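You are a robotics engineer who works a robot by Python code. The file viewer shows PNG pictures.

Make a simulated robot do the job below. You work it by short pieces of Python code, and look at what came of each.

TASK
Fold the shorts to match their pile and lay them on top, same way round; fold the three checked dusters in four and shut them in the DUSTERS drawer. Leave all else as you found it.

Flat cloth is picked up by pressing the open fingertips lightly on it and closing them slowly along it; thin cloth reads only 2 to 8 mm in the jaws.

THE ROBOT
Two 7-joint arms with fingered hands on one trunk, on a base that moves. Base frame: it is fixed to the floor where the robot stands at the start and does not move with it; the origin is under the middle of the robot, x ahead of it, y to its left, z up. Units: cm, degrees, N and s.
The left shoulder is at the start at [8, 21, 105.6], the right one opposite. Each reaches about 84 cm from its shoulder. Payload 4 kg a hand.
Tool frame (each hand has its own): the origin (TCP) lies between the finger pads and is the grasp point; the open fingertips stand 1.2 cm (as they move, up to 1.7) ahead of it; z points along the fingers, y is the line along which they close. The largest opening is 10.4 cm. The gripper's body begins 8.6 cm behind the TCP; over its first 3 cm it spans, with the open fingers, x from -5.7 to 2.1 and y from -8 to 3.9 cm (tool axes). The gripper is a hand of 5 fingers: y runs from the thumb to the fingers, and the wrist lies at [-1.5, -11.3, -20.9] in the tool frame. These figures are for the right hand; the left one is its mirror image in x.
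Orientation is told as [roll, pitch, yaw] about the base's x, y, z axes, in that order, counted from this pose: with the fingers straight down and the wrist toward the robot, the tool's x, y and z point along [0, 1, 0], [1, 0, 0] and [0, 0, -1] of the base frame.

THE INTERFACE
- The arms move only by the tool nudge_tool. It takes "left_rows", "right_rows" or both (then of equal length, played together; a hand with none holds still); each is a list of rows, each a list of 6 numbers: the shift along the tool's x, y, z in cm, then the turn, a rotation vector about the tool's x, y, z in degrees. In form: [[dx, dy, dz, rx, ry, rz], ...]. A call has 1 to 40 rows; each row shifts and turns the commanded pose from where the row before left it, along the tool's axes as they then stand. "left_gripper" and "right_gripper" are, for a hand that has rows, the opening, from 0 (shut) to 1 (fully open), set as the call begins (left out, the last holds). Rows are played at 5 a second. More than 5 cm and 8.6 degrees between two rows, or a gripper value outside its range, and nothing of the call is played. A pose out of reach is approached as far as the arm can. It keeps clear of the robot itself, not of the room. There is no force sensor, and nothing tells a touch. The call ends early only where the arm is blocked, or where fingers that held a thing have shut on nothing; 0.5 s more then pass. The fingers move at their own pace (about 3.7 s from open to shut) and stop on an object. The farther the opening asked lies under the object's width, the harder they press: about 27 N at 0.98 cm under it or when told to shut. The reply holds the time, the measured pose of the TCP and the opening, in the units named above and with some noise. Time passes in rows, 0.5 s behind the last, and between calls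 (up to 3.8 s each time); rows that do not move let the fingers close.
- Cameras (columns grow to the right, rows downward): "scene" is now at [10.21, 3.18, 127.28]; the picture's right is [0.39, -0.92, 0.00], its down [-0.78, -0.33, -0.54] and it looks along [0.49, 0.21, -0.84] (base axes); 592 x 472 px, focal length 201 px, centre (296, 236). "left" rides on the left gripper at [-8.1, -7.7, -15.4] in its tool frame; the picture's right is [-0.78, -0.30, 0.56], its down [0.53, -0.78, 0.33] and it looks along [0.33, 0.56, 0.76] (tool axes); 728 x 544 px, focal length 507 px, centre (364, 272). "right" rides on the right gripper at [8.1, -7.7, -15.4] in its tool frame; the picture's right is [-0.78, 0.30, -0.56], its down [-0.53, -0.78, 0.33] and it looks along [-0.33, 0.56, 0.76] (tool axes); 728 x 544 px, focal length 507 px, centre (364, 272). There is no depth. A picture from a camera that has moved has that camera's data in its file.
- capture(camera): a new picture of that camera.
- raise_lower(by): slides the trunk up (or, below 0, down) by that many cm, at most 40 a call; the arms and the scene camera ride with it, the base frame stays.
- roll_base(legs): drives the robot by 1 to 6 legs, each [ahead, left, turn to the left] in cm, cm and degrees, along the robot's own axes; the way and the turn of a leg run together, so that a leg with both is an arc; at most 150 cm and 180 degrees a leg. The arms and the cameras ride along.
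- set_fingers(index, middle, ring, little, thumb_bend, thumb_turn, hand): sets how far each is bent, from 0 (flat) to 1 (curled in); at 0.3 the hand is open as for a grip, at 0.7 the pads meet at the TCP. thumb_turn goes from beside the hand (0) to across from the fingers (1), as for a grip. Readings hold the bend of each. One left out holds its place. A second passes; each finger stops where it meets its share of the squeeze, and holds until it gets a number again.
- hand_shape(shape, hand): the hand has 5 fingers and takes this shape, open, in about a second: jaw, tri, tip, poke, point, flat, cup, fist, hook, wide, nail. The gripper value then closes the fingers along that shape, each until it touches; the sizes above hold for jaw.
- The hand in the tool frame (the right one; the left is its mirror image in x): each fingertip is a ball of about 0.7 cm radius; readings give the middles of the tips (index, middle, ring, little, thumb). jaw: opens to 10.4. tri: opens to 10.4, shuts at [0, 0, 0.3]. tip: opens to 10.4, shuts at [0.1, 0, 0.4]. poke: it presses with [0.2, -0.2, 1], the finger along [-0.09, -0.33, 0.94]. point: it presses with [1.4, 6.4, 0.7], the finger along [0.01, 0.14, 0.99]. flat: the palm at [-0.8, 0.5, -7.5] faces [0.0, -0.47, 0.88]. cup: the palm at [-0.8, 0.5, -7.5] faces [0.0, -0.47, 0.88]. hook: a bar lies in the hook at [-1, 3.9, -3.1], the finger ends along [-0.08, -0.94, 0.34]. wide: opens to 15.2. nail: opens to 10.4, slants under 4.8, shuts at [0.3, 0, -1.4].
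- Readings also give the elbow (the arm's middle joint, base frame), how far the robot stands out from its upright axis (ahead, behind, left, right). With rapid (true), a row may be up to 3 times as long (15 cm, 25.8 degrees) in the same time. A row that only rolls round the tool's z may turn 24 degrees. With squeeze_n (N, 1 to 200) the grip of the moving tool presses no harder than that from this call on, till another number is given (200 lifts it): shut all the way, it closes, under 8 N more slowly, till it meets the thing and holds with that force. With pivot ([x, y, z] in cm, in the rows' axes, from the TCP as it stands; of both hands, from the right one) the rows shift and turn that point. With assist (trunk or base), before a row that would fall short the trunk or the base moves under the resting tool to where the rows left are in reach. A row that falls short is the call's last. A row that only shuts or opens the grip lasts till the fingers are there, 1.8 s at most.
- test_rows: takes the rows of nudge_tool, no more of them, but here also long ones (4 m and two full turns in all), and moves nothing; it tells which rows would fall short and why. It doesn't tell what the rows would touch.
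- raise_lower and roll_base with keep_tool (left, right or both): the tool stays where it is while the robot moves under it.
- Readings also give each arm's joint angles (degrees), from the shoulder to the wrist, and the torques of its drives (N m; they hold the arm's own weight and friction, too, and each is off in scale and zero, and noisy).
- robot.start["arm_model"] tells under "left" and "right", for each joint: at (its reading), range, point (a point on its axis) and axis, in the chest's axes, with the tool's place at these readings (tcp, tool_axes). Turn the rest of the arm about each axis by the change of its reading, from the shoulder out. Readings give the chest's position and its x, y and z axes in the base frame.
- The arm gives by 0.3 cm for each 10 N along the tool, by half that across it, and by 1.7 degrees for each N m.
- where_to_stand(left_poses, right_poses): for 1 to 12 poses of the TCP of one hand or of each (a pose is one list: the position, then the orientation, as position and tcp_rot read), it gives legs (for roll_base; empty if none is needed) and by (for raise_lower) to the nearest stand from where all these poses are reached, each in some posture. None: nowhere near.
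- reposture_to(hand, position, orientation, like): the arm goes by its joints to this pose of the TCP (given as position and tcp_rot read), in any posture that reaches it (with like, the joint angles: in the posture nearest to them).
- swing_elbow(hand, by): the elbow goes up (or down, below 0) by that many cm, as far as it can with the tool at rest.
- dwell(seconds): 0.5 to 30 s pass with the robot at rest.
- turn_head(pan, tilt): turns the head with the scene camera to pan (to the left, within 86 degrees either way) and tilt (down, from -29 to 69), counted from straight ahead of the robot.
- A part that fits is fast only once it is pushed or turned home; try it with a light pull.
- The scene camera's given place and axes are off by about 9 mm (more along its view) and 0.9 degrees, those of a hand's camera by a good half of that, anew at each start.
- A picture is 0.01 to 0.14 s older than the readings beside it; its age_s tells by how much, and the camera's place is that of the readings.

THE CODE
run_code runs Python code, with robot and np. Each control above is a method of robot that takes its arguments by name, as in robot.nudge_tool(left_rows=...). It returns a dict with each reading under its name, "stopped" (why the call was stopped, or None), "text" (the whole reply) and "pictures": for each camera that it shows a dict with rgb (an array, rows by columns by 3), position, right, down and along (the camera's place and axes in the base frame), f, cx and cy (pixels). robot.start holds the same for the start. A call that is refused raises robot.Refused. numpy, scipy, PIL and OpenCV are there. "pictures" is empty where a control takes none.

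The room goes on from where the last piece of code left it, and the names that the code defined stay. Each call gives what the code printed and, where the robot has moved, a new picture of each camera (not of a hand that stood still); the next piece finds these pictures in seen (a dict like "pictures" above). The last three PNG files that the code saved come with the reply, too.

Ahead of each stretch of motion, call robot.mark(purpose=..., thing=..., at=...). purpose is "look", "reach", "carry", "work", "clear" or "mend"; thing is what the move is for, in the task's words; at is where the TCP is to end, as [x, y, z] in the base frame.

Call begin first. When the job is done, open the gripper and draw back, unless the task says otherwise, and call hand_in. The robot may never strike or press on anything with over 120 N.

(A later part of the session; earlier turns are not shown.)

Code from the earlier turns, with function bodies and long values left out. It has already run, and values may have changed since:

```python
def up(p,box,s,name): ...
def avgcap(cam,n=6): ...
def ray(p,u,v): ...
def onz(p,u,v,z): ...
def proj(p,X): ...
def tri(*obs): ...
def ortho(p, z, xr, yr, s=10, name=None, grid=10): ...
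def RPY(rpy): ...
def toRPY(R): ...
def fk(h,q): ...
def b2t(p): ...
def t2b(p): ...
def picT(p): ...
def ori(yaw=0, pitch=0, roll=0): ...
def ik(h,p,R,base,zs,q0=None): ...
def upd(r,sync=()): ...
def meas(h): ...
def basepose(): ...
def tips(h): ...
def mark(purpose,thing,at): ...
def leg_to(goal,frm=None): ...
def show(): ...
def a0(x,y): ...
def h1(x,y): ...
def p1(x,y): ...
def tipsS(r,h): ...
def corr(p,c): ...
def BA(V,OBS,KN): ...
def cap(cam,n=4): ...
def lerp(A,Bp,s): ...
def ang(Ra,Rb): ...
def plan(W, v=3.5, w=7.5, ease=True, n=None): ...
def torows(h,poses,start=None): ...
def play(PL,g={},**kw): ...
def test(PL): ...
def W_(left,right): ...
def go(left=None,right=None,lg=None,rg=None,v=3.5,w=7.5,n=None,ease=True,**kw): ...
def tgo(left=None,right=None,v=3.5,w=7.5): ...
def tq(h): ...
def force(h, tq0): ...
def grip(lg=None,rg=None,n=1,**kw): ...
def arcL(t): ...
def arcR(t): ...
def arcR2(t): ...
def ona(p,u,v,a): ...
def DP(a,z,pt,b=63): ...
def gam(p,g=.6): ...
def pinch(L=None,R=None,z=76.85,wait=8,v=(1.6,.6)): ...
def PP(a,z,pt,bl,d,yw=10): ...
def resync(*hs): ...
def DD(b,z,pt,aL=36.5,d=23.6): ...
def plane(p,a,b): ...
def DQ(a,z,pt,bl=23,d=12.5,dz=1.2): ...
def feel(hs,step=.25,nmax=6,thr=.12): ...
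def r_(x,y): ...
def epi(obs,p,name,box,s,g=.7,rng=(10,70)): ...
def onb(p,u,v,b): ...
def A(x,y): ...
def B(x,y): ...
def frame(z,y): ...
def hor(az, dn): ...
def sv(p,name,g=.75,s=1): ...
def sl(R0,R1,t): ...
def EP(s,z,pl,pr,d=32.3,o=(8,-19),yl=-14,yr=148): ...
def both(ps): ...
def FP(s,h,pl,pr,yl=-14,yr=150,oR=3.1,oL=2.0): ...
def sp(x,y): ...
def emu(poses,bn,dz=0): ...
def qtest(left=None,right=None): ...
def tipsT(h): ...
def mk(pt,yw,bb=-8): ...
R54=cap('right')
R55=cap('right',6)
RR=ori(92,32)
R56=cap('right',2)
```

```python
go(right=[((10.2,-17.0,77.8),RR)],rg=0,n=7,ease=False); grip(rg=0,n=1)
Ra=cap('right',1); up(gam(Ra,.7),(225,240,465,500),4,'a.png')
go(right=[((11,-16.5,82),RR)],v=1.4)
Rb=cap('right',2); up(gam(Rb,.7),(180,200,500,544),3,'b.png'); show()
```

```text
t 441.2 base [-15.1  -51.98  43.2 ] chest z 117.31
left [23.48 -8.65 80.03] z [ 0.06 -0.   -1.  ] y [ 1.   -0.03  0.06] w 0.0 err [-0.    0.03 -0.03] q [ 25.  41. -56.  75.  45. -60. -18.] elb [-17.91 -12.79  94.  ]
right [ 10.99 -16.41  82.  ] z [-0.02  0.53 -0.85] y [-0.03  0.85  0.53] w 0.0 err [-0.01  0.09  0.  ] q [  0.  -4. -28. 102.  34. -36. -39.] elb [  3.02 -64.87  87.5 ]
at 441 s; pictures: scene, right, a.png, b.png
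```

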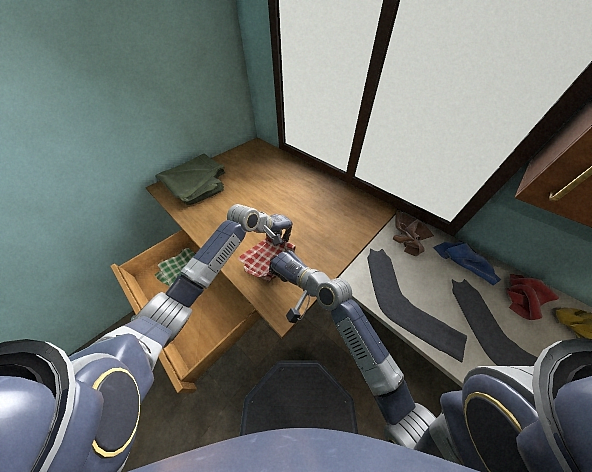

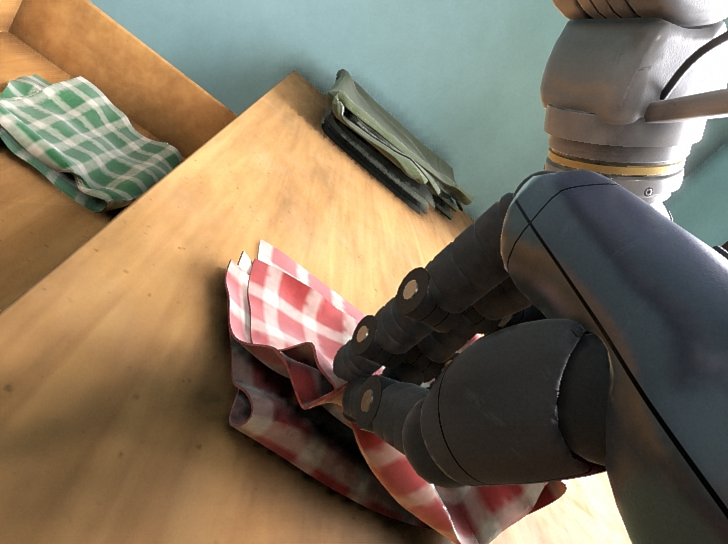

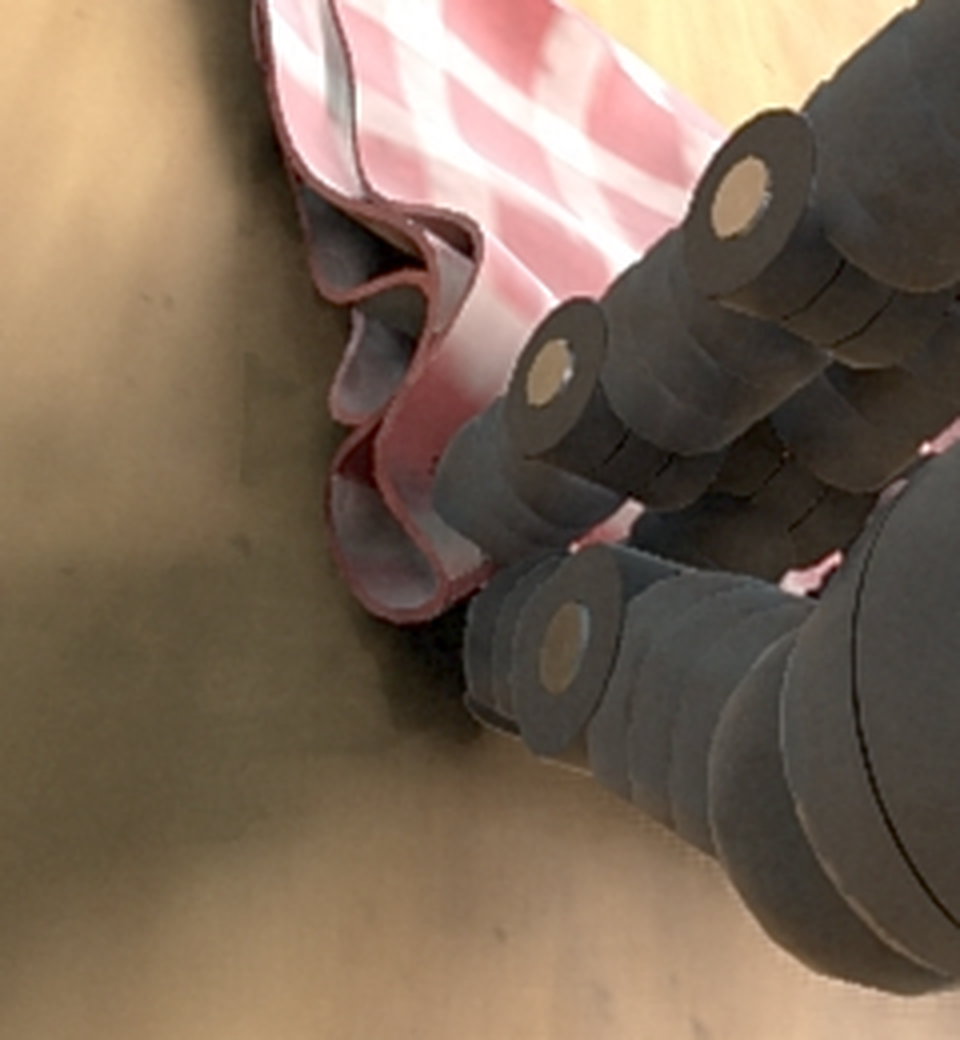

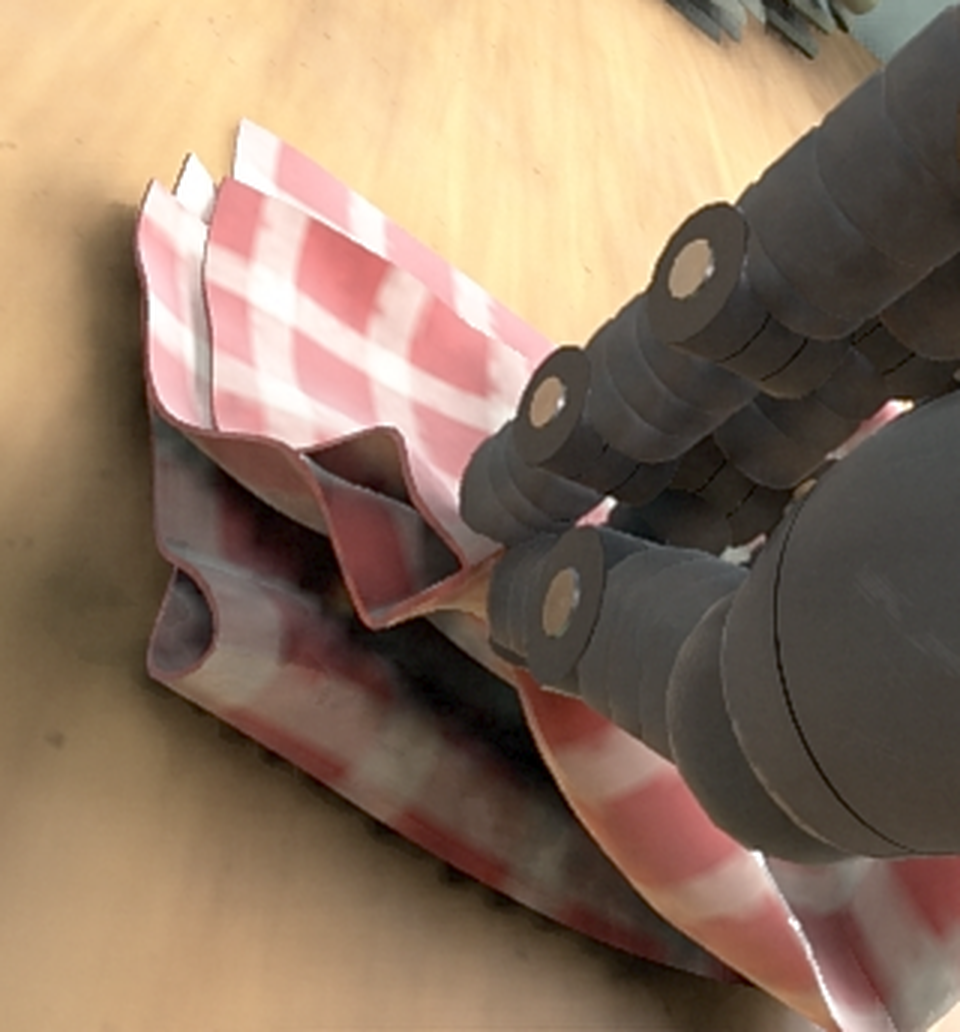

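```python
Lw=[((22,-5,90),ori(25,5)),((18,5,98.5),ori(80,5)),((17,4.5,95),ori(88,5)),((17,-3,86.5),ori(88,5)),((17,-10.5,78.8),ori(88,5))]
Rw=[((13.6,-17.7,88),ori(105,30)),((23.6,-9.2,95.5),ori(130,25)),((24,-9.7,92),ori(135,25)),((24.3,-17.3,85),ori(135,25)),((24.5,-25.5,79),ori(135,25))]
print([round(float(np.linalg.norm(np.subtract(l[0],r[0]))),1) for l,r in zip(Lw,Rw)])
t=qtest(left=Lw,right=Rw); print(t); assert 'every' in t
mark('mend','red checked duster',Lw[-1][0])
go(left=Lw[:2],right=Rw[:2],v=2.6,w=7)
S57=cap('scene',4); up(gam(S57,.8),(200,170,360,330),5,'a.png'); show()
```

```text
[15.4, 15.6, 16.1, 16.1, 16.8]
every row is in reach
t 444.4 base [-15.1  -51.98  43.2 ] chest z 117.24
left [18.05  5.   98.56] z [ 0.01  0.09 -1.  ] y [0.18 0.98 0.09] w 0.0 err [0.05 0.   0.06] q [  14.   61.  -43.   78.    3. -104.   57.] elb [-10.62  -8.77 101.4 ]
right [23.54 -9.16 95.52] z [-0.27  0.33 -0.9 ] y [-0.58  0.69  0.43] w 0.0 err [-0.06  0.04  0.02] q [  2.  53. -20.  59.  74. -83. -64.] elb [ 23.13 -47.2   97.8 ]
at 446 s; pictures: scene, right, left, a.png
```

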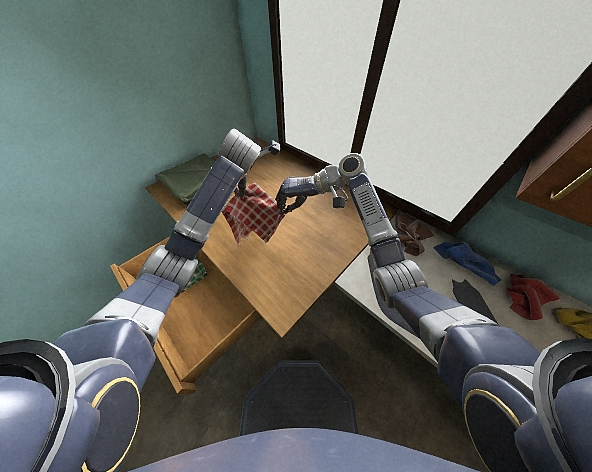

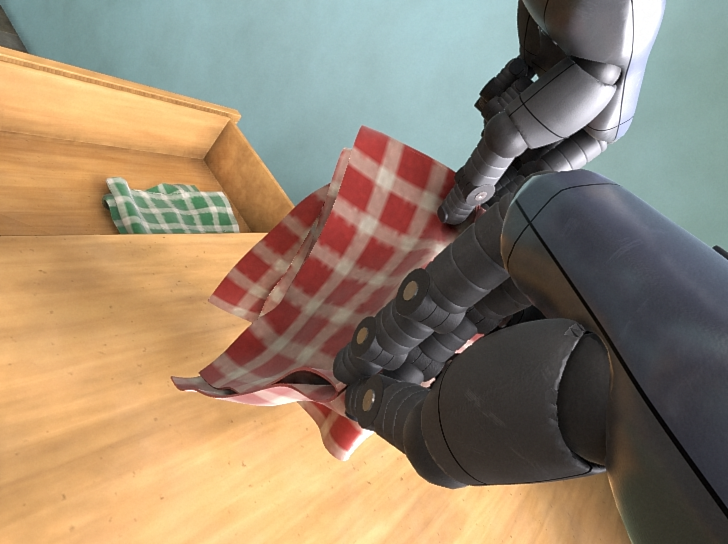

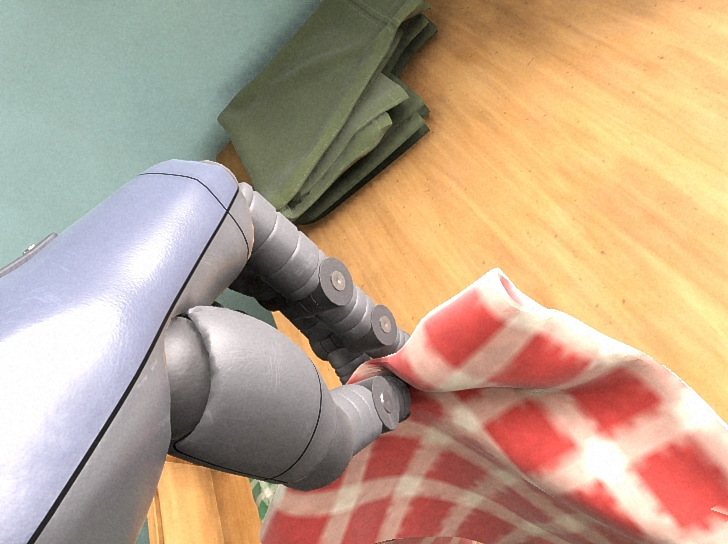

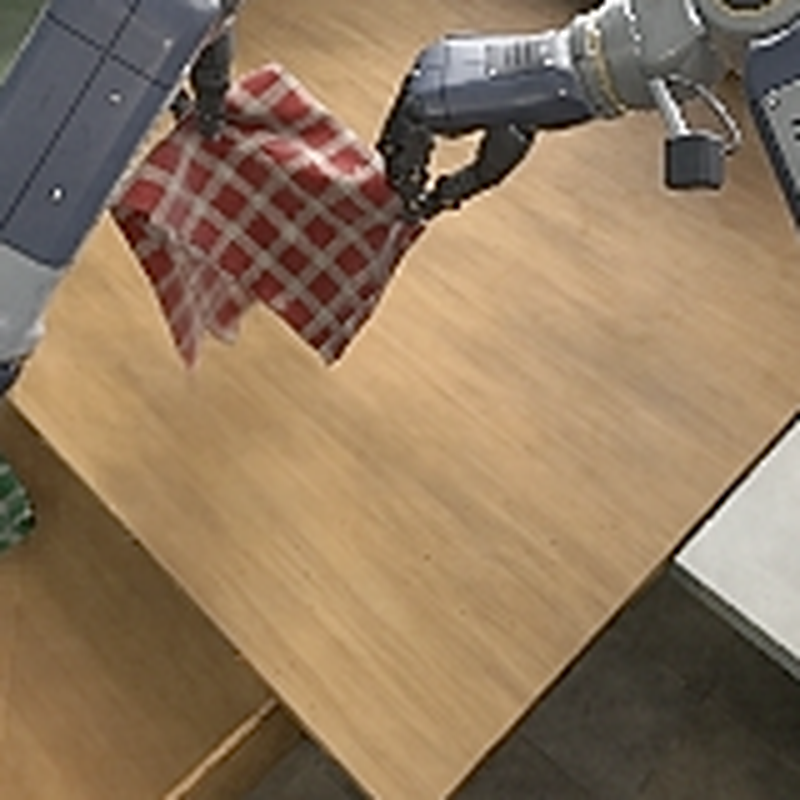

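```python
def rel(p,yw,dz=0,o=(-14.6,-7.4)): 
    c,s=np.cos(np.radians(yw)),np.sin(np.radians(yw)); return (p[0]+c*o[0]-s*o[1],p[1]+s*o[0]+c*o[1],p[2]+dz)
Lp=[((17.5,3.5,95),86),((19.5,-3,87.5),92),((25.5,-10.5,78.8),96)]
Lw=[(p,ori(min(y,90),5)) for p,y in Lp]
Rw=[(rel(*Lp[0],-1),ori(128,25)),(rel(*Lp[1],0),ori(122,22)),(rel(*Lp[2],0),ori(118,20))]
print([np.round(r[0],1) for r in Rw])
t=qtest(left=Lw,right=Rw); print(t); assert 'every' in t
go(left=Lw,right=Rw,v=2.2)
S58=cap('scene',8); ortho(gam(S58,.8),76.3,(0,42),(-36,16),18,'a.png',5); show()
```

```text
[array([ 23.9, -11.6,  94. ]), array([ 27.4, -17.3,  87.5]), array([ 34.4, -24.2,  78.8])]
every row is in reach
t 449.9 base [-15.1  -51.98  43.2 ] chest z 117.32
left [ 25.56 -10.64  78.83] z [ 0.    0.08 -1.  ] y [0.   1.   0.08] w 0.0 err [ 0.06 -0.14  0.03] q [-13.  48. -47.  56.  -9. -96.  94.] elb [ -5.76 -18.96  96.2 ]
right [ 34.39 -24.24  78.75] z [-0.16  0.3  -0.94] y [-0.45  0.83  0.34] w 0.0 err [ 0.01  0.   -0.05] q [ 23.  34. -18.  60.  66. -85. -84.] elb [ 19.64 -57.01  91.4 ]
at 450 s; pictures: scene, right, left, a.png
```

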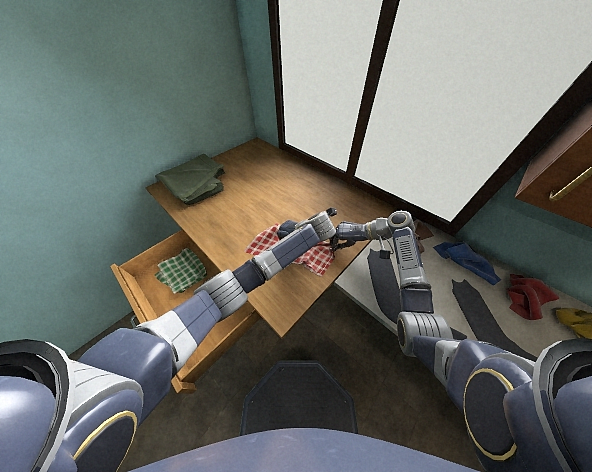

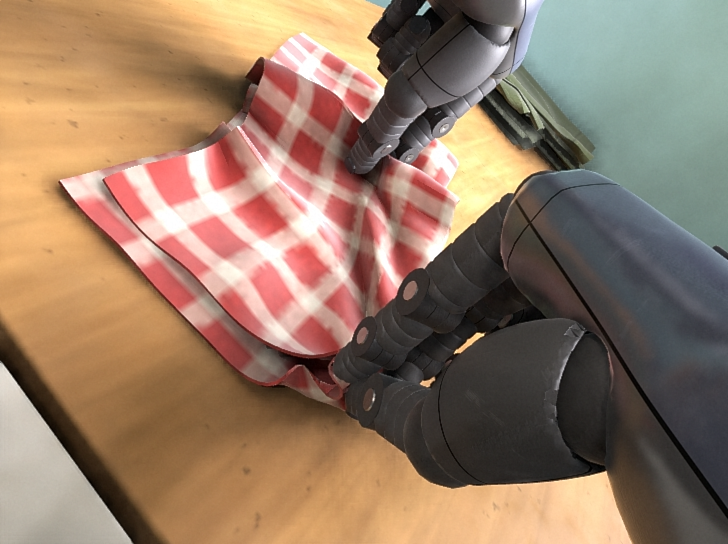

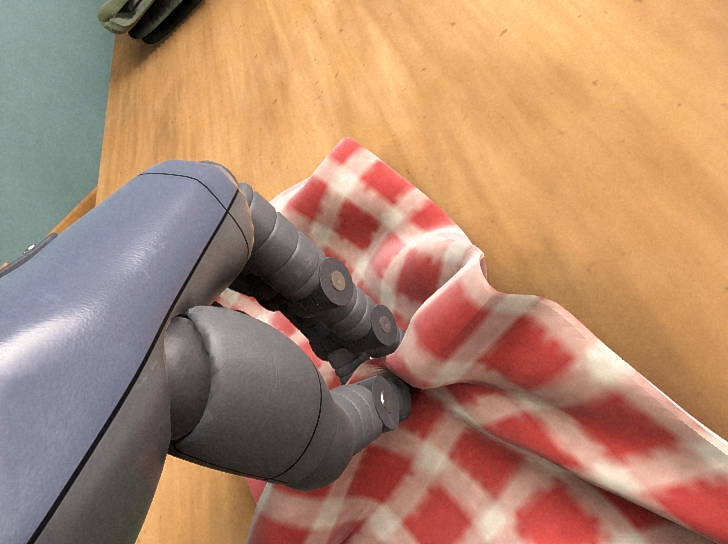

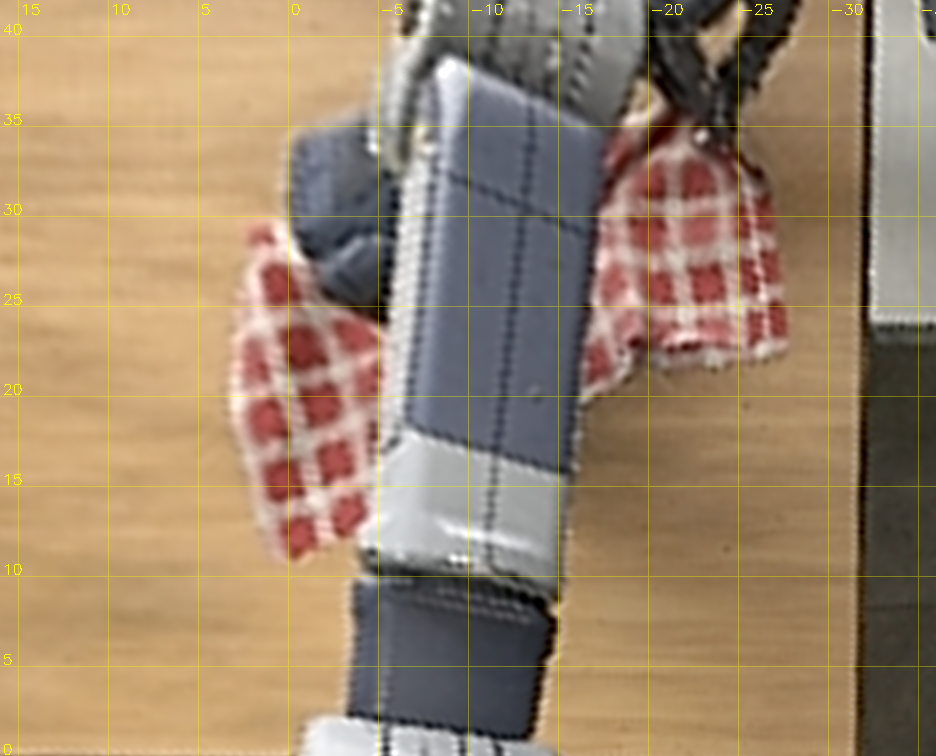

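```python
mark('mend','red checked duster',(22,3,85))
grip(lg=.4,n=3)
W=[((25,-9,85),ori(75,5)),((21,7,87),ori(5,8))]
print(qtest(left=W)); go(left=W,w=8)
S59=cap('scene',8); L59=cap('left'); R59=cap('right'); ortho(gam(S59,.8),76.3,(0,42),(-36,16),18,'a.png',5); show()
```

```text
every row is in reach
t 455.0 base [-15.1  -51.98  43.2 ] chest z 117.31
left [21.08  6.97 87.01] z [ 0.14  0.01 -0.99] y [0.99 0.09 0.14] w 4.32 err [ 0.08 -0.03  0.01] q [ 32.  55. -50.  61.  61. -61. -31.] elb [-18.72  -7.35  99.2 ]
right [ 34.34 -24.2   78.77] z [-0.16  0.3  -0.94] y [-0.44  0.83  0.34] w 0.0 err [-0.04  0.05 -0.03] q [ 23.  34. -18.  60.  66. -85. -84.] elb [ 19.64 -57.01  91.4 ]
at 455 s; pictures: scene, left, a.png
```

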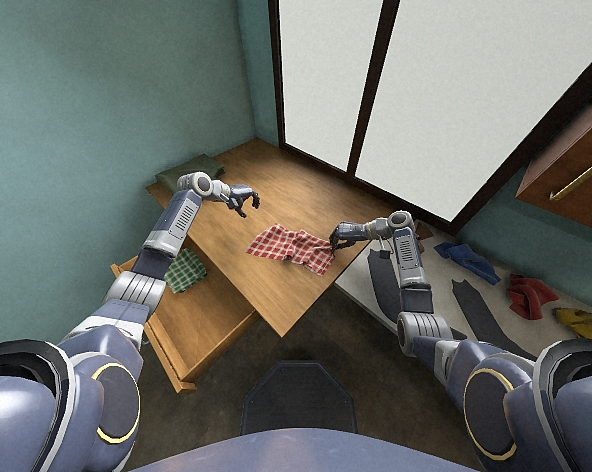

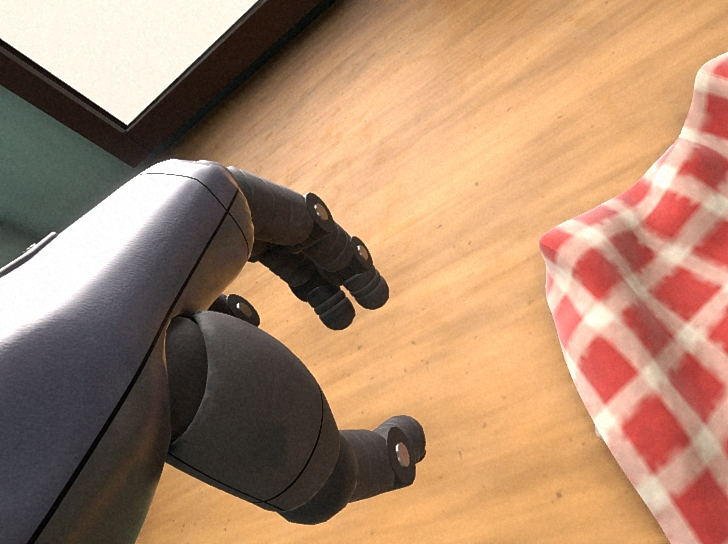

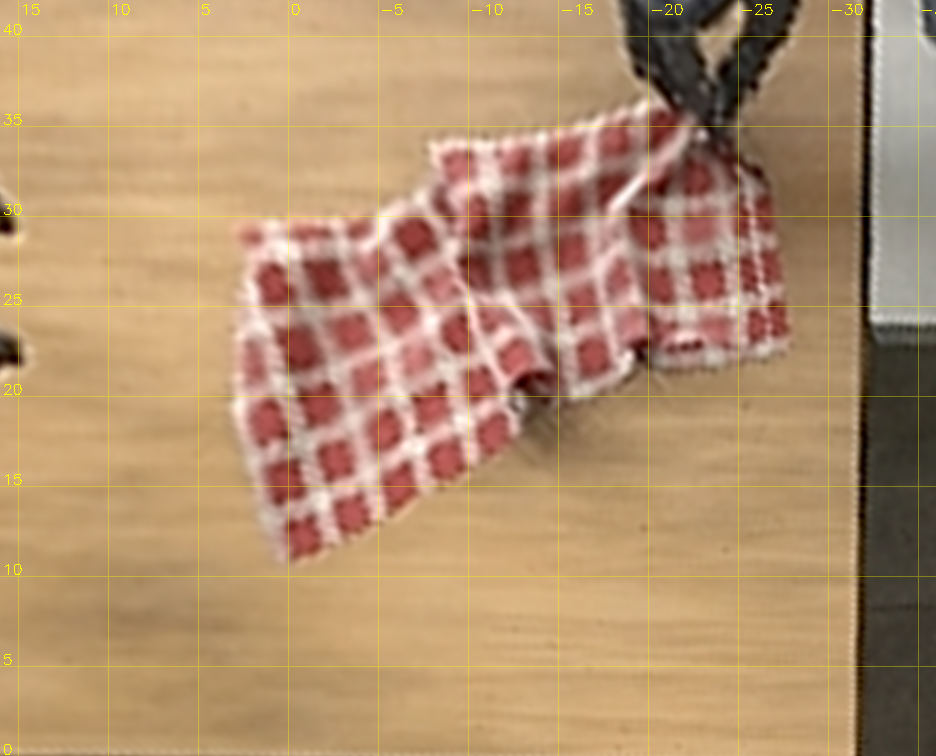

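```python
S59=cap('scene',16)
up(gam(S59,.9),(238,215,318,285),12,'a.png'); up(gam(L59,1),(520,180,728,544),2.8,'b.png'); up(gam(R59,1),(200,0,520,260),3,'c.png')
```

```text
at 455 s; pictures: a.png, b.png, c.png
```

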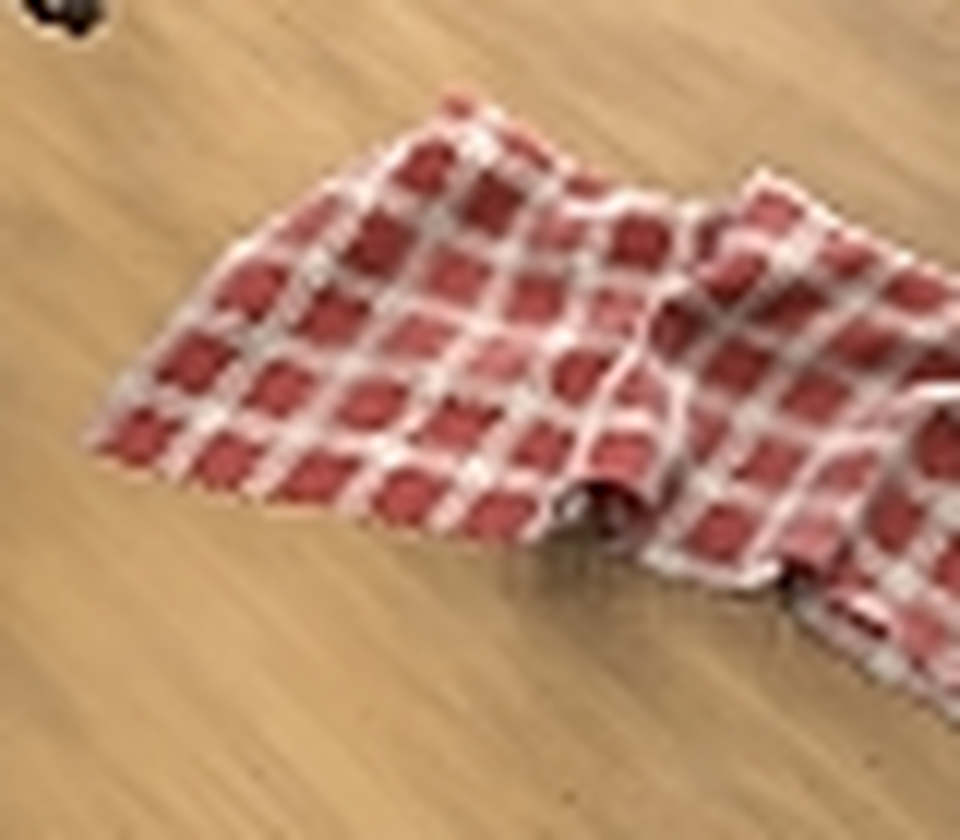

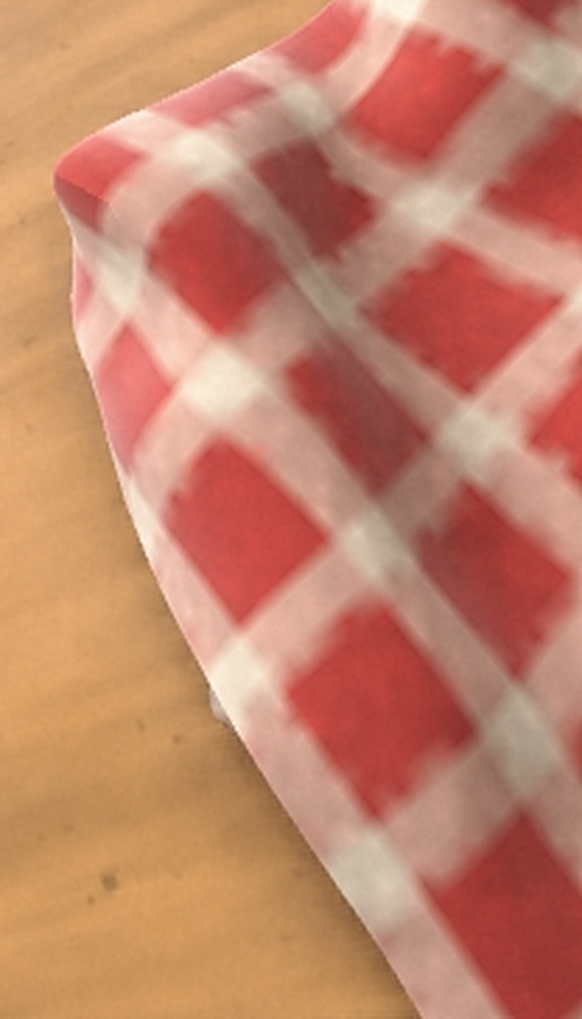

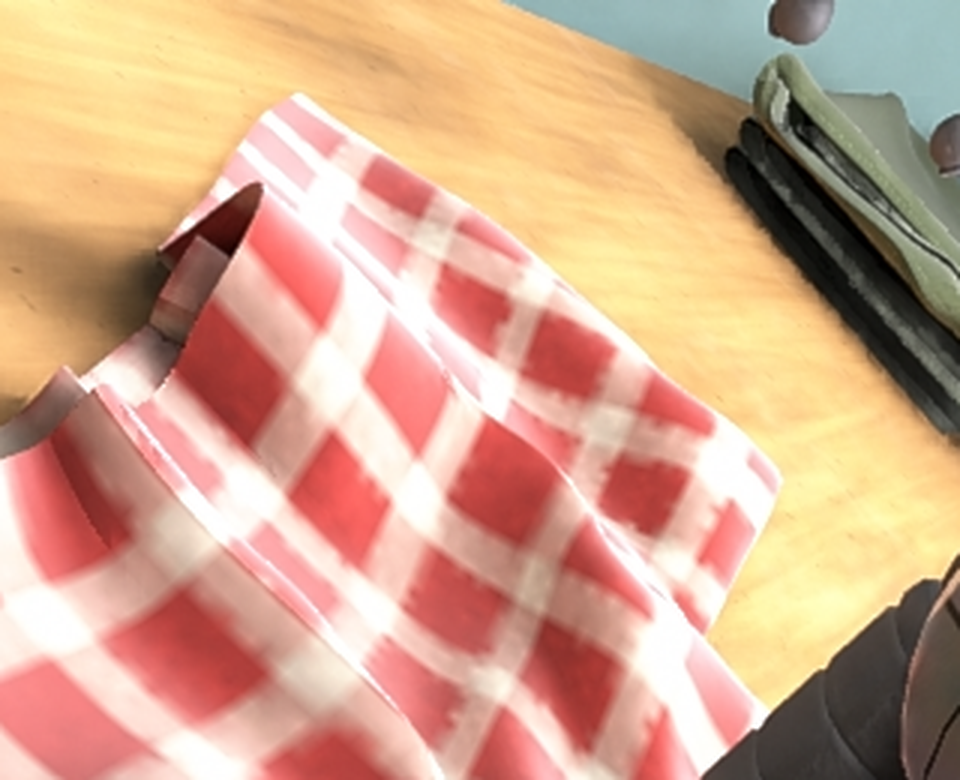

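```python
bn=(-15,-51,60)
Rw=[((15,-2.6,84),ori(110,1)),((15,-2.6,77.1),ori(110,1)),((24,-2,90),ori(105,8)),((38,-4,85),ori(95,15))]
Lw=[((12,8,90),ori(50,5))]*3+[((22.5,-1,77.1),ori(92,1))]
print(qtest(left=emu(Lw,bn),right=emu(Rw,bn)))
mark('mend','red checked duster',(15,-2.6,77.1))
grip(rg=.43,n=3)
go(right=[((34,-24.5,87),ori(105,10))],v=2.5)
r=robot.roll_base(legs=[leg_to(bn)]); upd(r); print(r['stopped']); resync()
go(right=[((15,-3,83),ori(110,1))])
S60=cap('scene',8); R60=cap('right'); ortho(gam(R60,1),76.3,(4,30),(-16,8),30,'a.png',2); show()
```

```text
every row is in reach
None
t 461.5 base [-15.15 -50.66  60.  ] chest z 117.31
left [ 2.6  15.95 87.03] z [ 0.13  0.05 -0.99] y [0.92 0.37 0.14] w 4.32 err [-0.07  0.02  0.02] q [ 32.  55. -50.  61.  61. -61. -31.] elb [-31.27  -9.32  99.2 ]
right [14.95 -2.95 83.03] z [-0.    0.02 -1.  ] y [-0.34  0.94  0.02] w 4.54 err [-0.05  0.05  0.03] q [  6.  37. -28.  77.  34. -74. -26.] elb [ 17.82 -41.42  92.3 ]
at 462 s; pictures: scene, right, left, a.png
```

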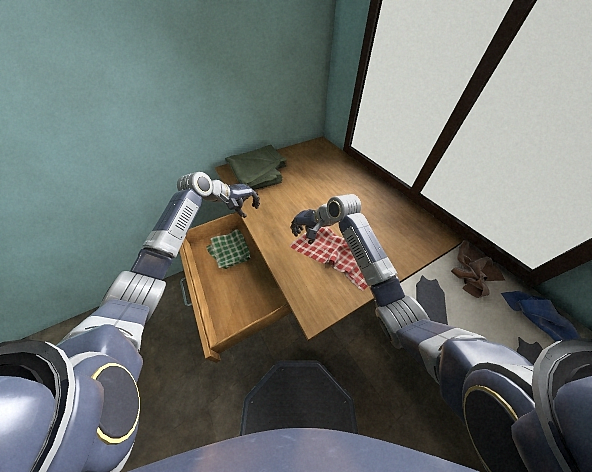

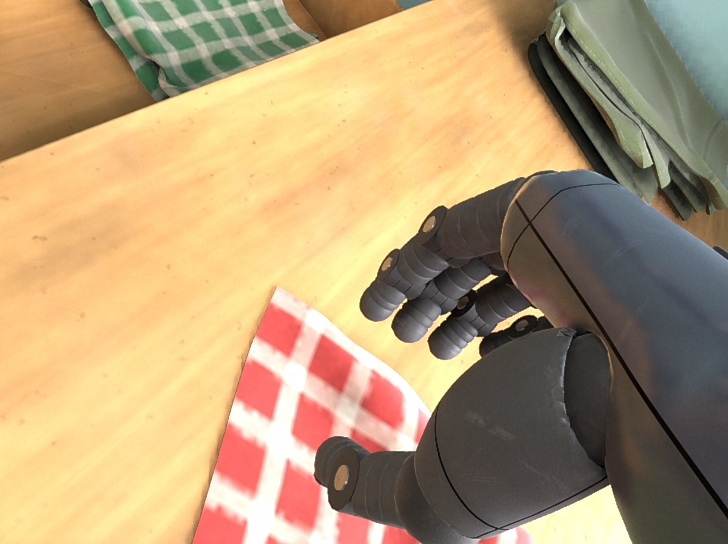

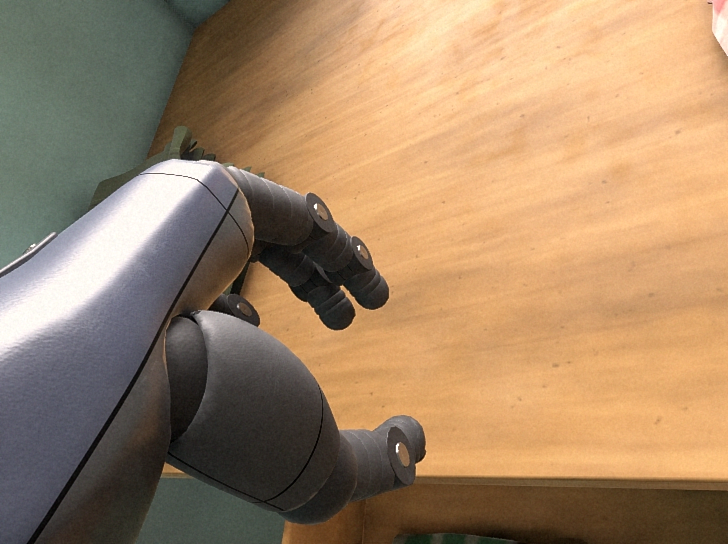

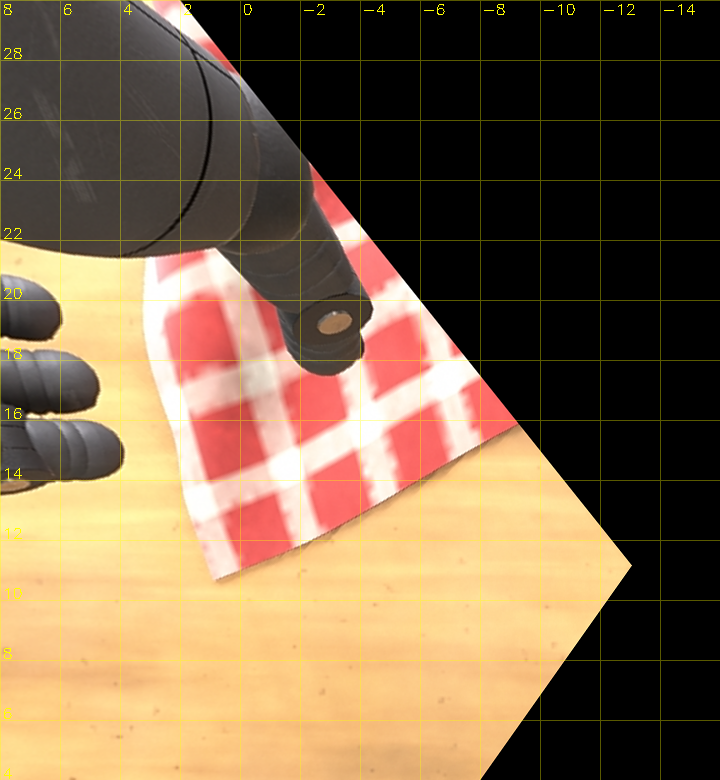

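```python
PR=ori(113,1.2); C=(14.8,-2.4)
T0=pinch(R=((C[0],C[1],76.95),PR))
go(right=[((C[0],C[1],76.9),ori(113,2.2))],rg=0,n=8,ease=False); grip(rg=0,n=1)
go(right=[((16,-2.2,82),ori(112,3))],v=1.8); show()
```

```text
right press [ 0.84 -2.17  6.2 ] tips z [76.27 76.29 76.67 77.96 76.28]
t 467.4 base [-15.15 -50.66  60.  ] chest z 117.3
left [ 2.59 15.97 87.02] z [ 0.13  0.05 -0.99] y [0.92 0.37 0.14] w 4.32 err [-0.09  0.04  0.01] q [ 32.  55. -50.  61.  61. -61. -31.] elb [-31.27  -9.32  99.2 ]
right [15.92 -2.12 82.01] z [-0.02  0.05 -1.  ] y [-0.37  0.93  0.06] w 0.0 err [-0.08  0.08  0.01] q [  6.  37. -27.  73.  37. -71. -32.] elb [ 17.82 -41.42  92.3 ]
at 468 s; pictures: scene, right
```

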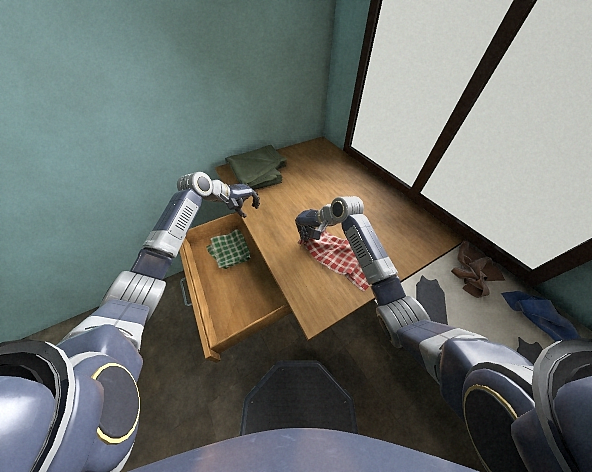

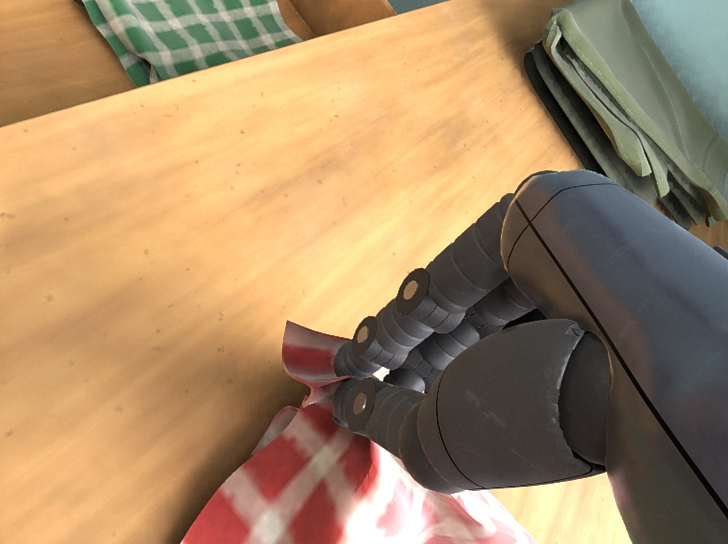

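```python
Rw=[((22,-2,90),ori(108,6)),((31,-3,91),ori(100,12)),((39,-4.5,87),ori(95,18))]
Lw=[((3,14,88),ori(35,6)),((9,8,88),ori(55,5)),((17,0,86),ori(80,3))]
t=qtest(left=Lw,right=Rw); print(t); assert 'every' in t
mark('mend','red checked duster',Rw[-1][0])
go(left=Lw,right=Rw,v=2.6)
S61=cap('scene',8); L61=cap('left'); R61=cap('right'); ortho(gam(L61,1),76.3,(12,44),(-18,12),26,'a.png',2); show()
```

```text
every row is in reach
t 471.2 base [-15.15 -50.66  60.  ] chest z 117.33
left [16.93  0.04 86.09] z [ 0.01  0.05 -1.  ] y [0.18 0.98 0.06] w 4.32 err [-0.07  0.04  0.09] q [ -7.  55. -54.  66.   4. -90.  72.] elb [-16.12 -13.23  99.  ]
right [38.94 -4.47 87.03] z [-0.02  0.31 -0.95] y [-0.08  0.95  0.31] w 0.0 err [-0.06  0.03  0.03] q [ 24.  43. -14.  62.  50. -66. -50.] elb [ 23.09 -43.57  94.1 ]
at 471 s; pictures: scene, right, left, a.png
```

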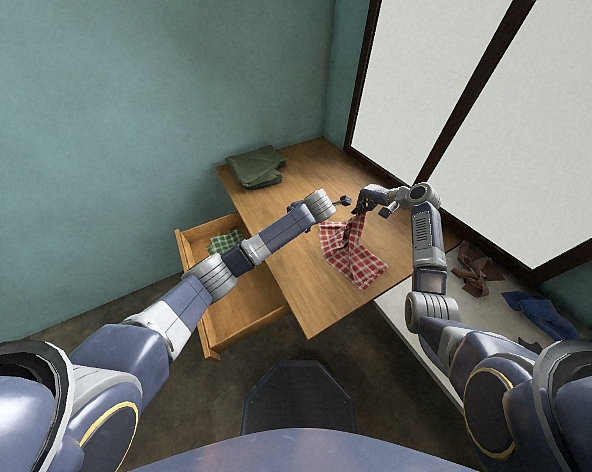

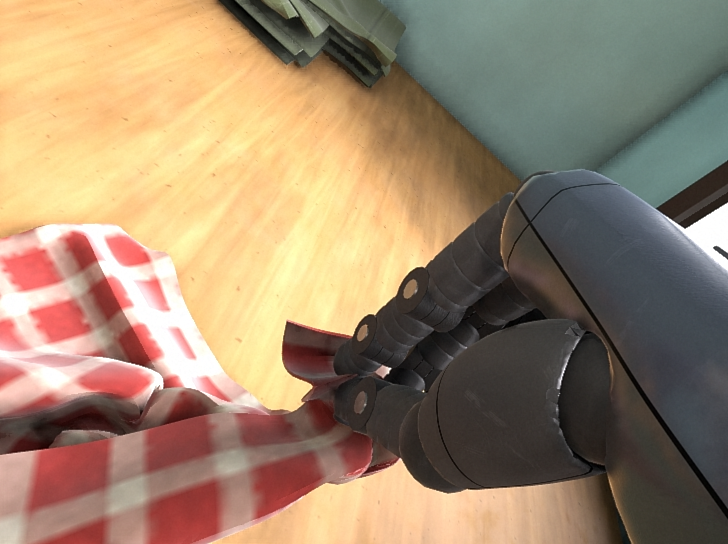

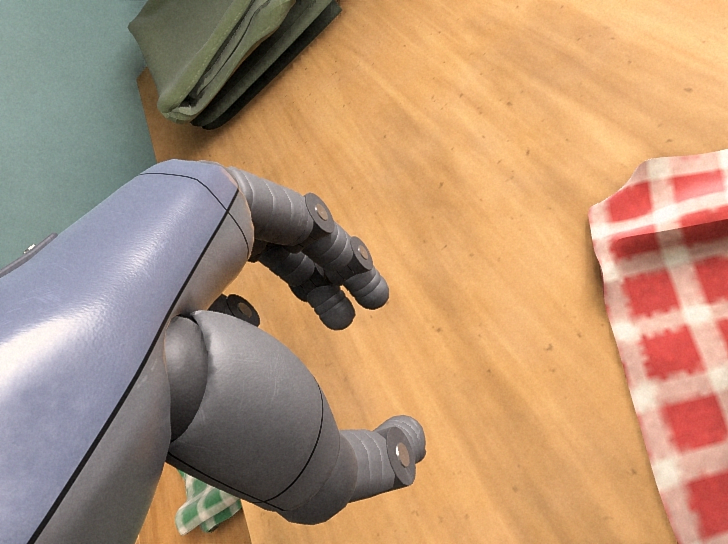

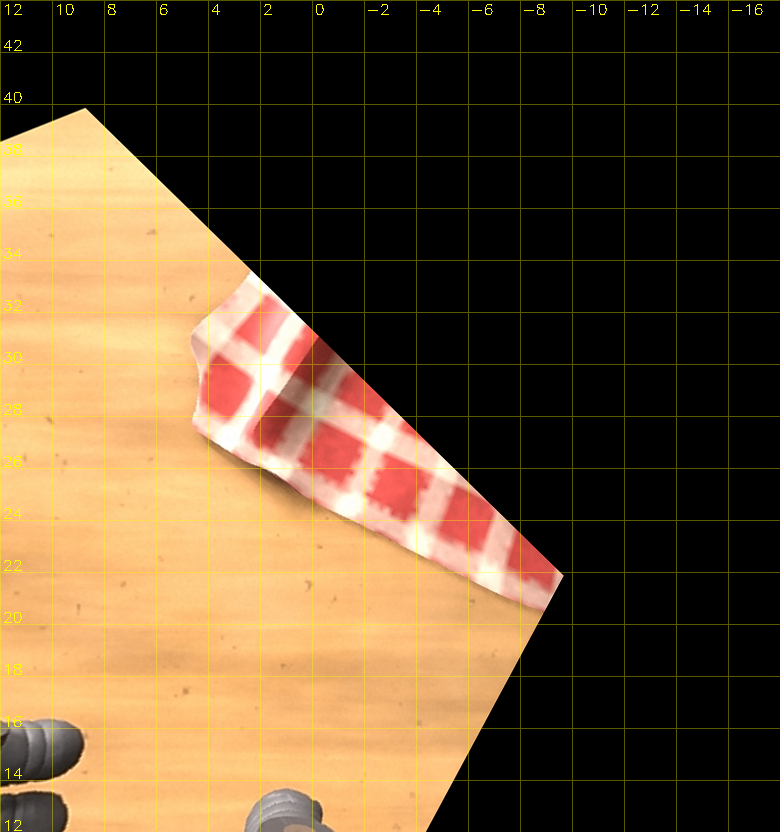

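```python
S61=cap('scene',16); up(gam(S61,.9),(305,195,395,295),10,'a.png')
epi([(L61,590,210),(L61,606,252),(L61,640,160)],S61,'b.png',(305,195,395,295),10,.9)
epi([(L61,590,210),(L61,606,252),(L61,640,160)],R61,'c.png',(0,180,320,460),3,1)
```

```text
at 471 s; pictures: a.png, b.png, c.png
```

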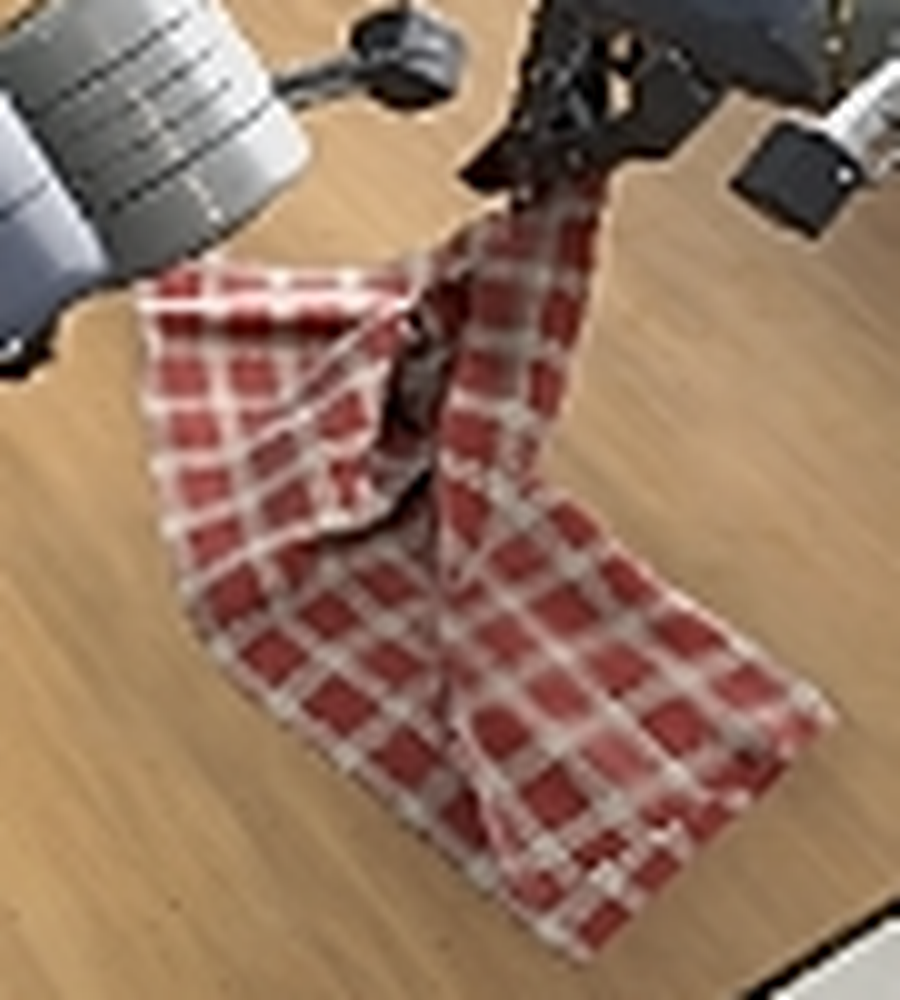

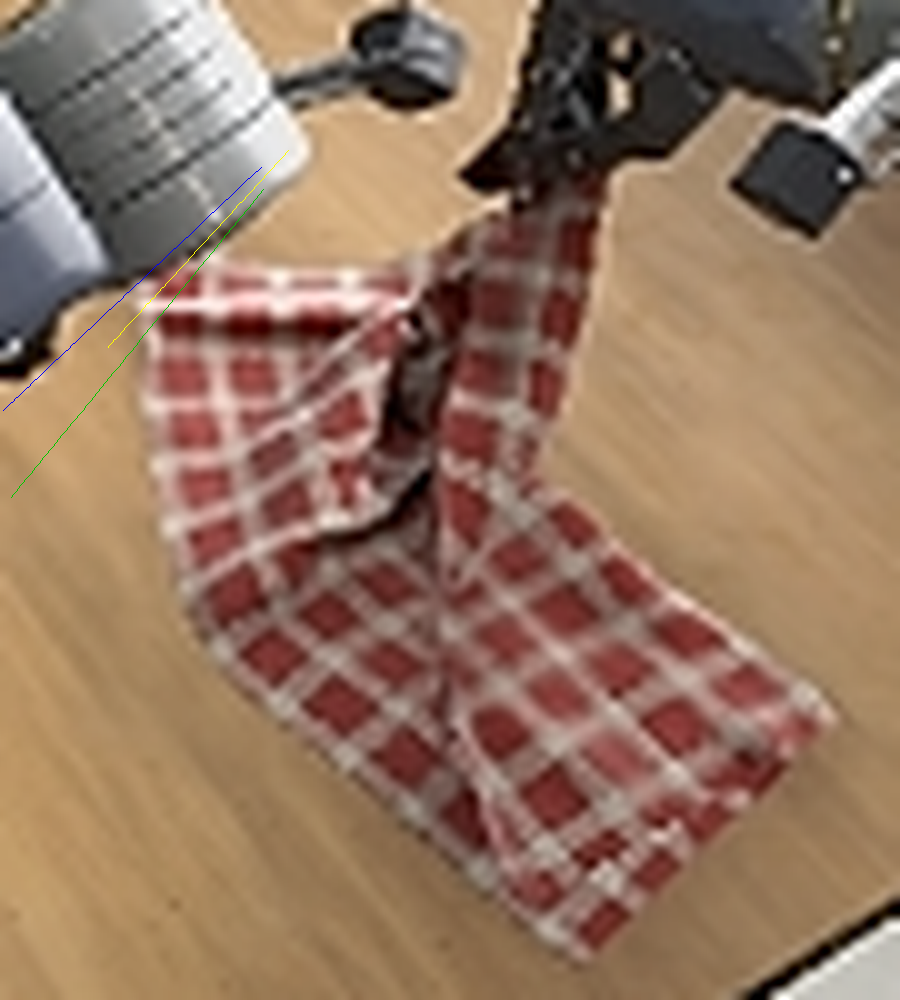

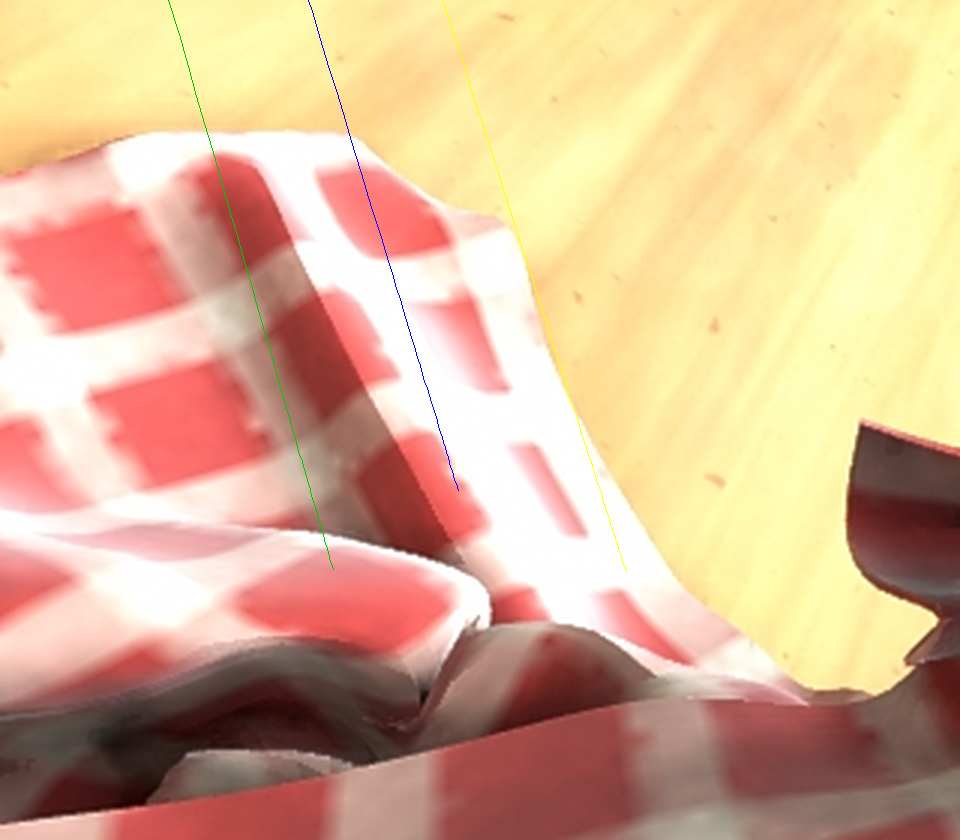

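```python
print(tri((L61,590,210),(R61,116,225)),tri((L61,606,252),(R61,70,224)),tri((L61,646,160),(R61,169,255)))
print(tri((L61,663,228),(R61,100,268)), tri((L61,620,323),(R61,0,240)))
for yw in (62,70): print(qtest(left=[((26,0,82),ori(yw,1)),((28.3,0.6,77.1),ori(yw,1))]))
```

```text
(array([27.49,  4.09, 77.06]), [0.01, 0.01]) (array([26.34,  1.18, 78.39]), [0.02, 0.02]) (array([30.62,  3.66, 77.96]), [0.05, 0.05])
(array([28.66,  0.49, 77.93]), [0.1, 0.1]) (array([24.76, -1.32, 77.72]), [0.22, 0.22])
every row is in reach
every row is in reach
at 471 s; pictures: scene
```

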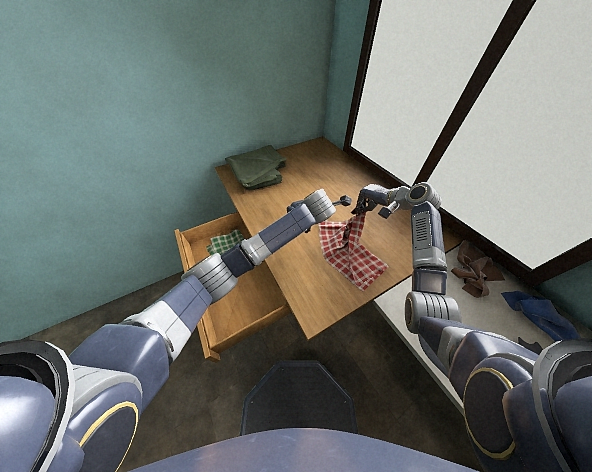

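```python
PR=ori(63,1); C=(28.1,-0.1)
mark('mend','red checked duster',(C[0],C[1],77.1))
go(left=[((25,0,84),ori(66,1)),((C[0],C[1],81),PR)],v=2.5)
T0=pinch(L=((C[0],C[1],77.1),PR))
go(left=[((C[0],C[1],77.1),ori(63,1.5))],lg=0,n=7,ease=False); grip(lg=0,n=1)
go(left=[((26,0,83),ori(66,3))],v=2); show()
```

```text
left press [-0.92 -0.1   1.64] tips z [76.19 76.25 82.03 82.72 76.27]
t 479.3 base [-15.15 -50.66  60.  ] chest z 117.38
left [25.92 -0.02 83.09] z [ 0.02  0.04 -1.  ] y [0.41 0.91 0.05] w 0.0 err [-0.08 -0.02  0.09] q [-19.  62. -53.  40.  10. -68.  62.] elb [-10.62 -14.83 102.4 ]
right [38.96 -4.48 87.02] z [-0.02  0.31 -0.95] y [-0.08  0.95  0.31] w 0.0 err [-0.04  0.02  0.02] q [ 24.  43. -14.  62.  50. -66. -50.] elb [ 23.09 -43.57  94.2 ]
at 480 s; pictures: scene, left
```

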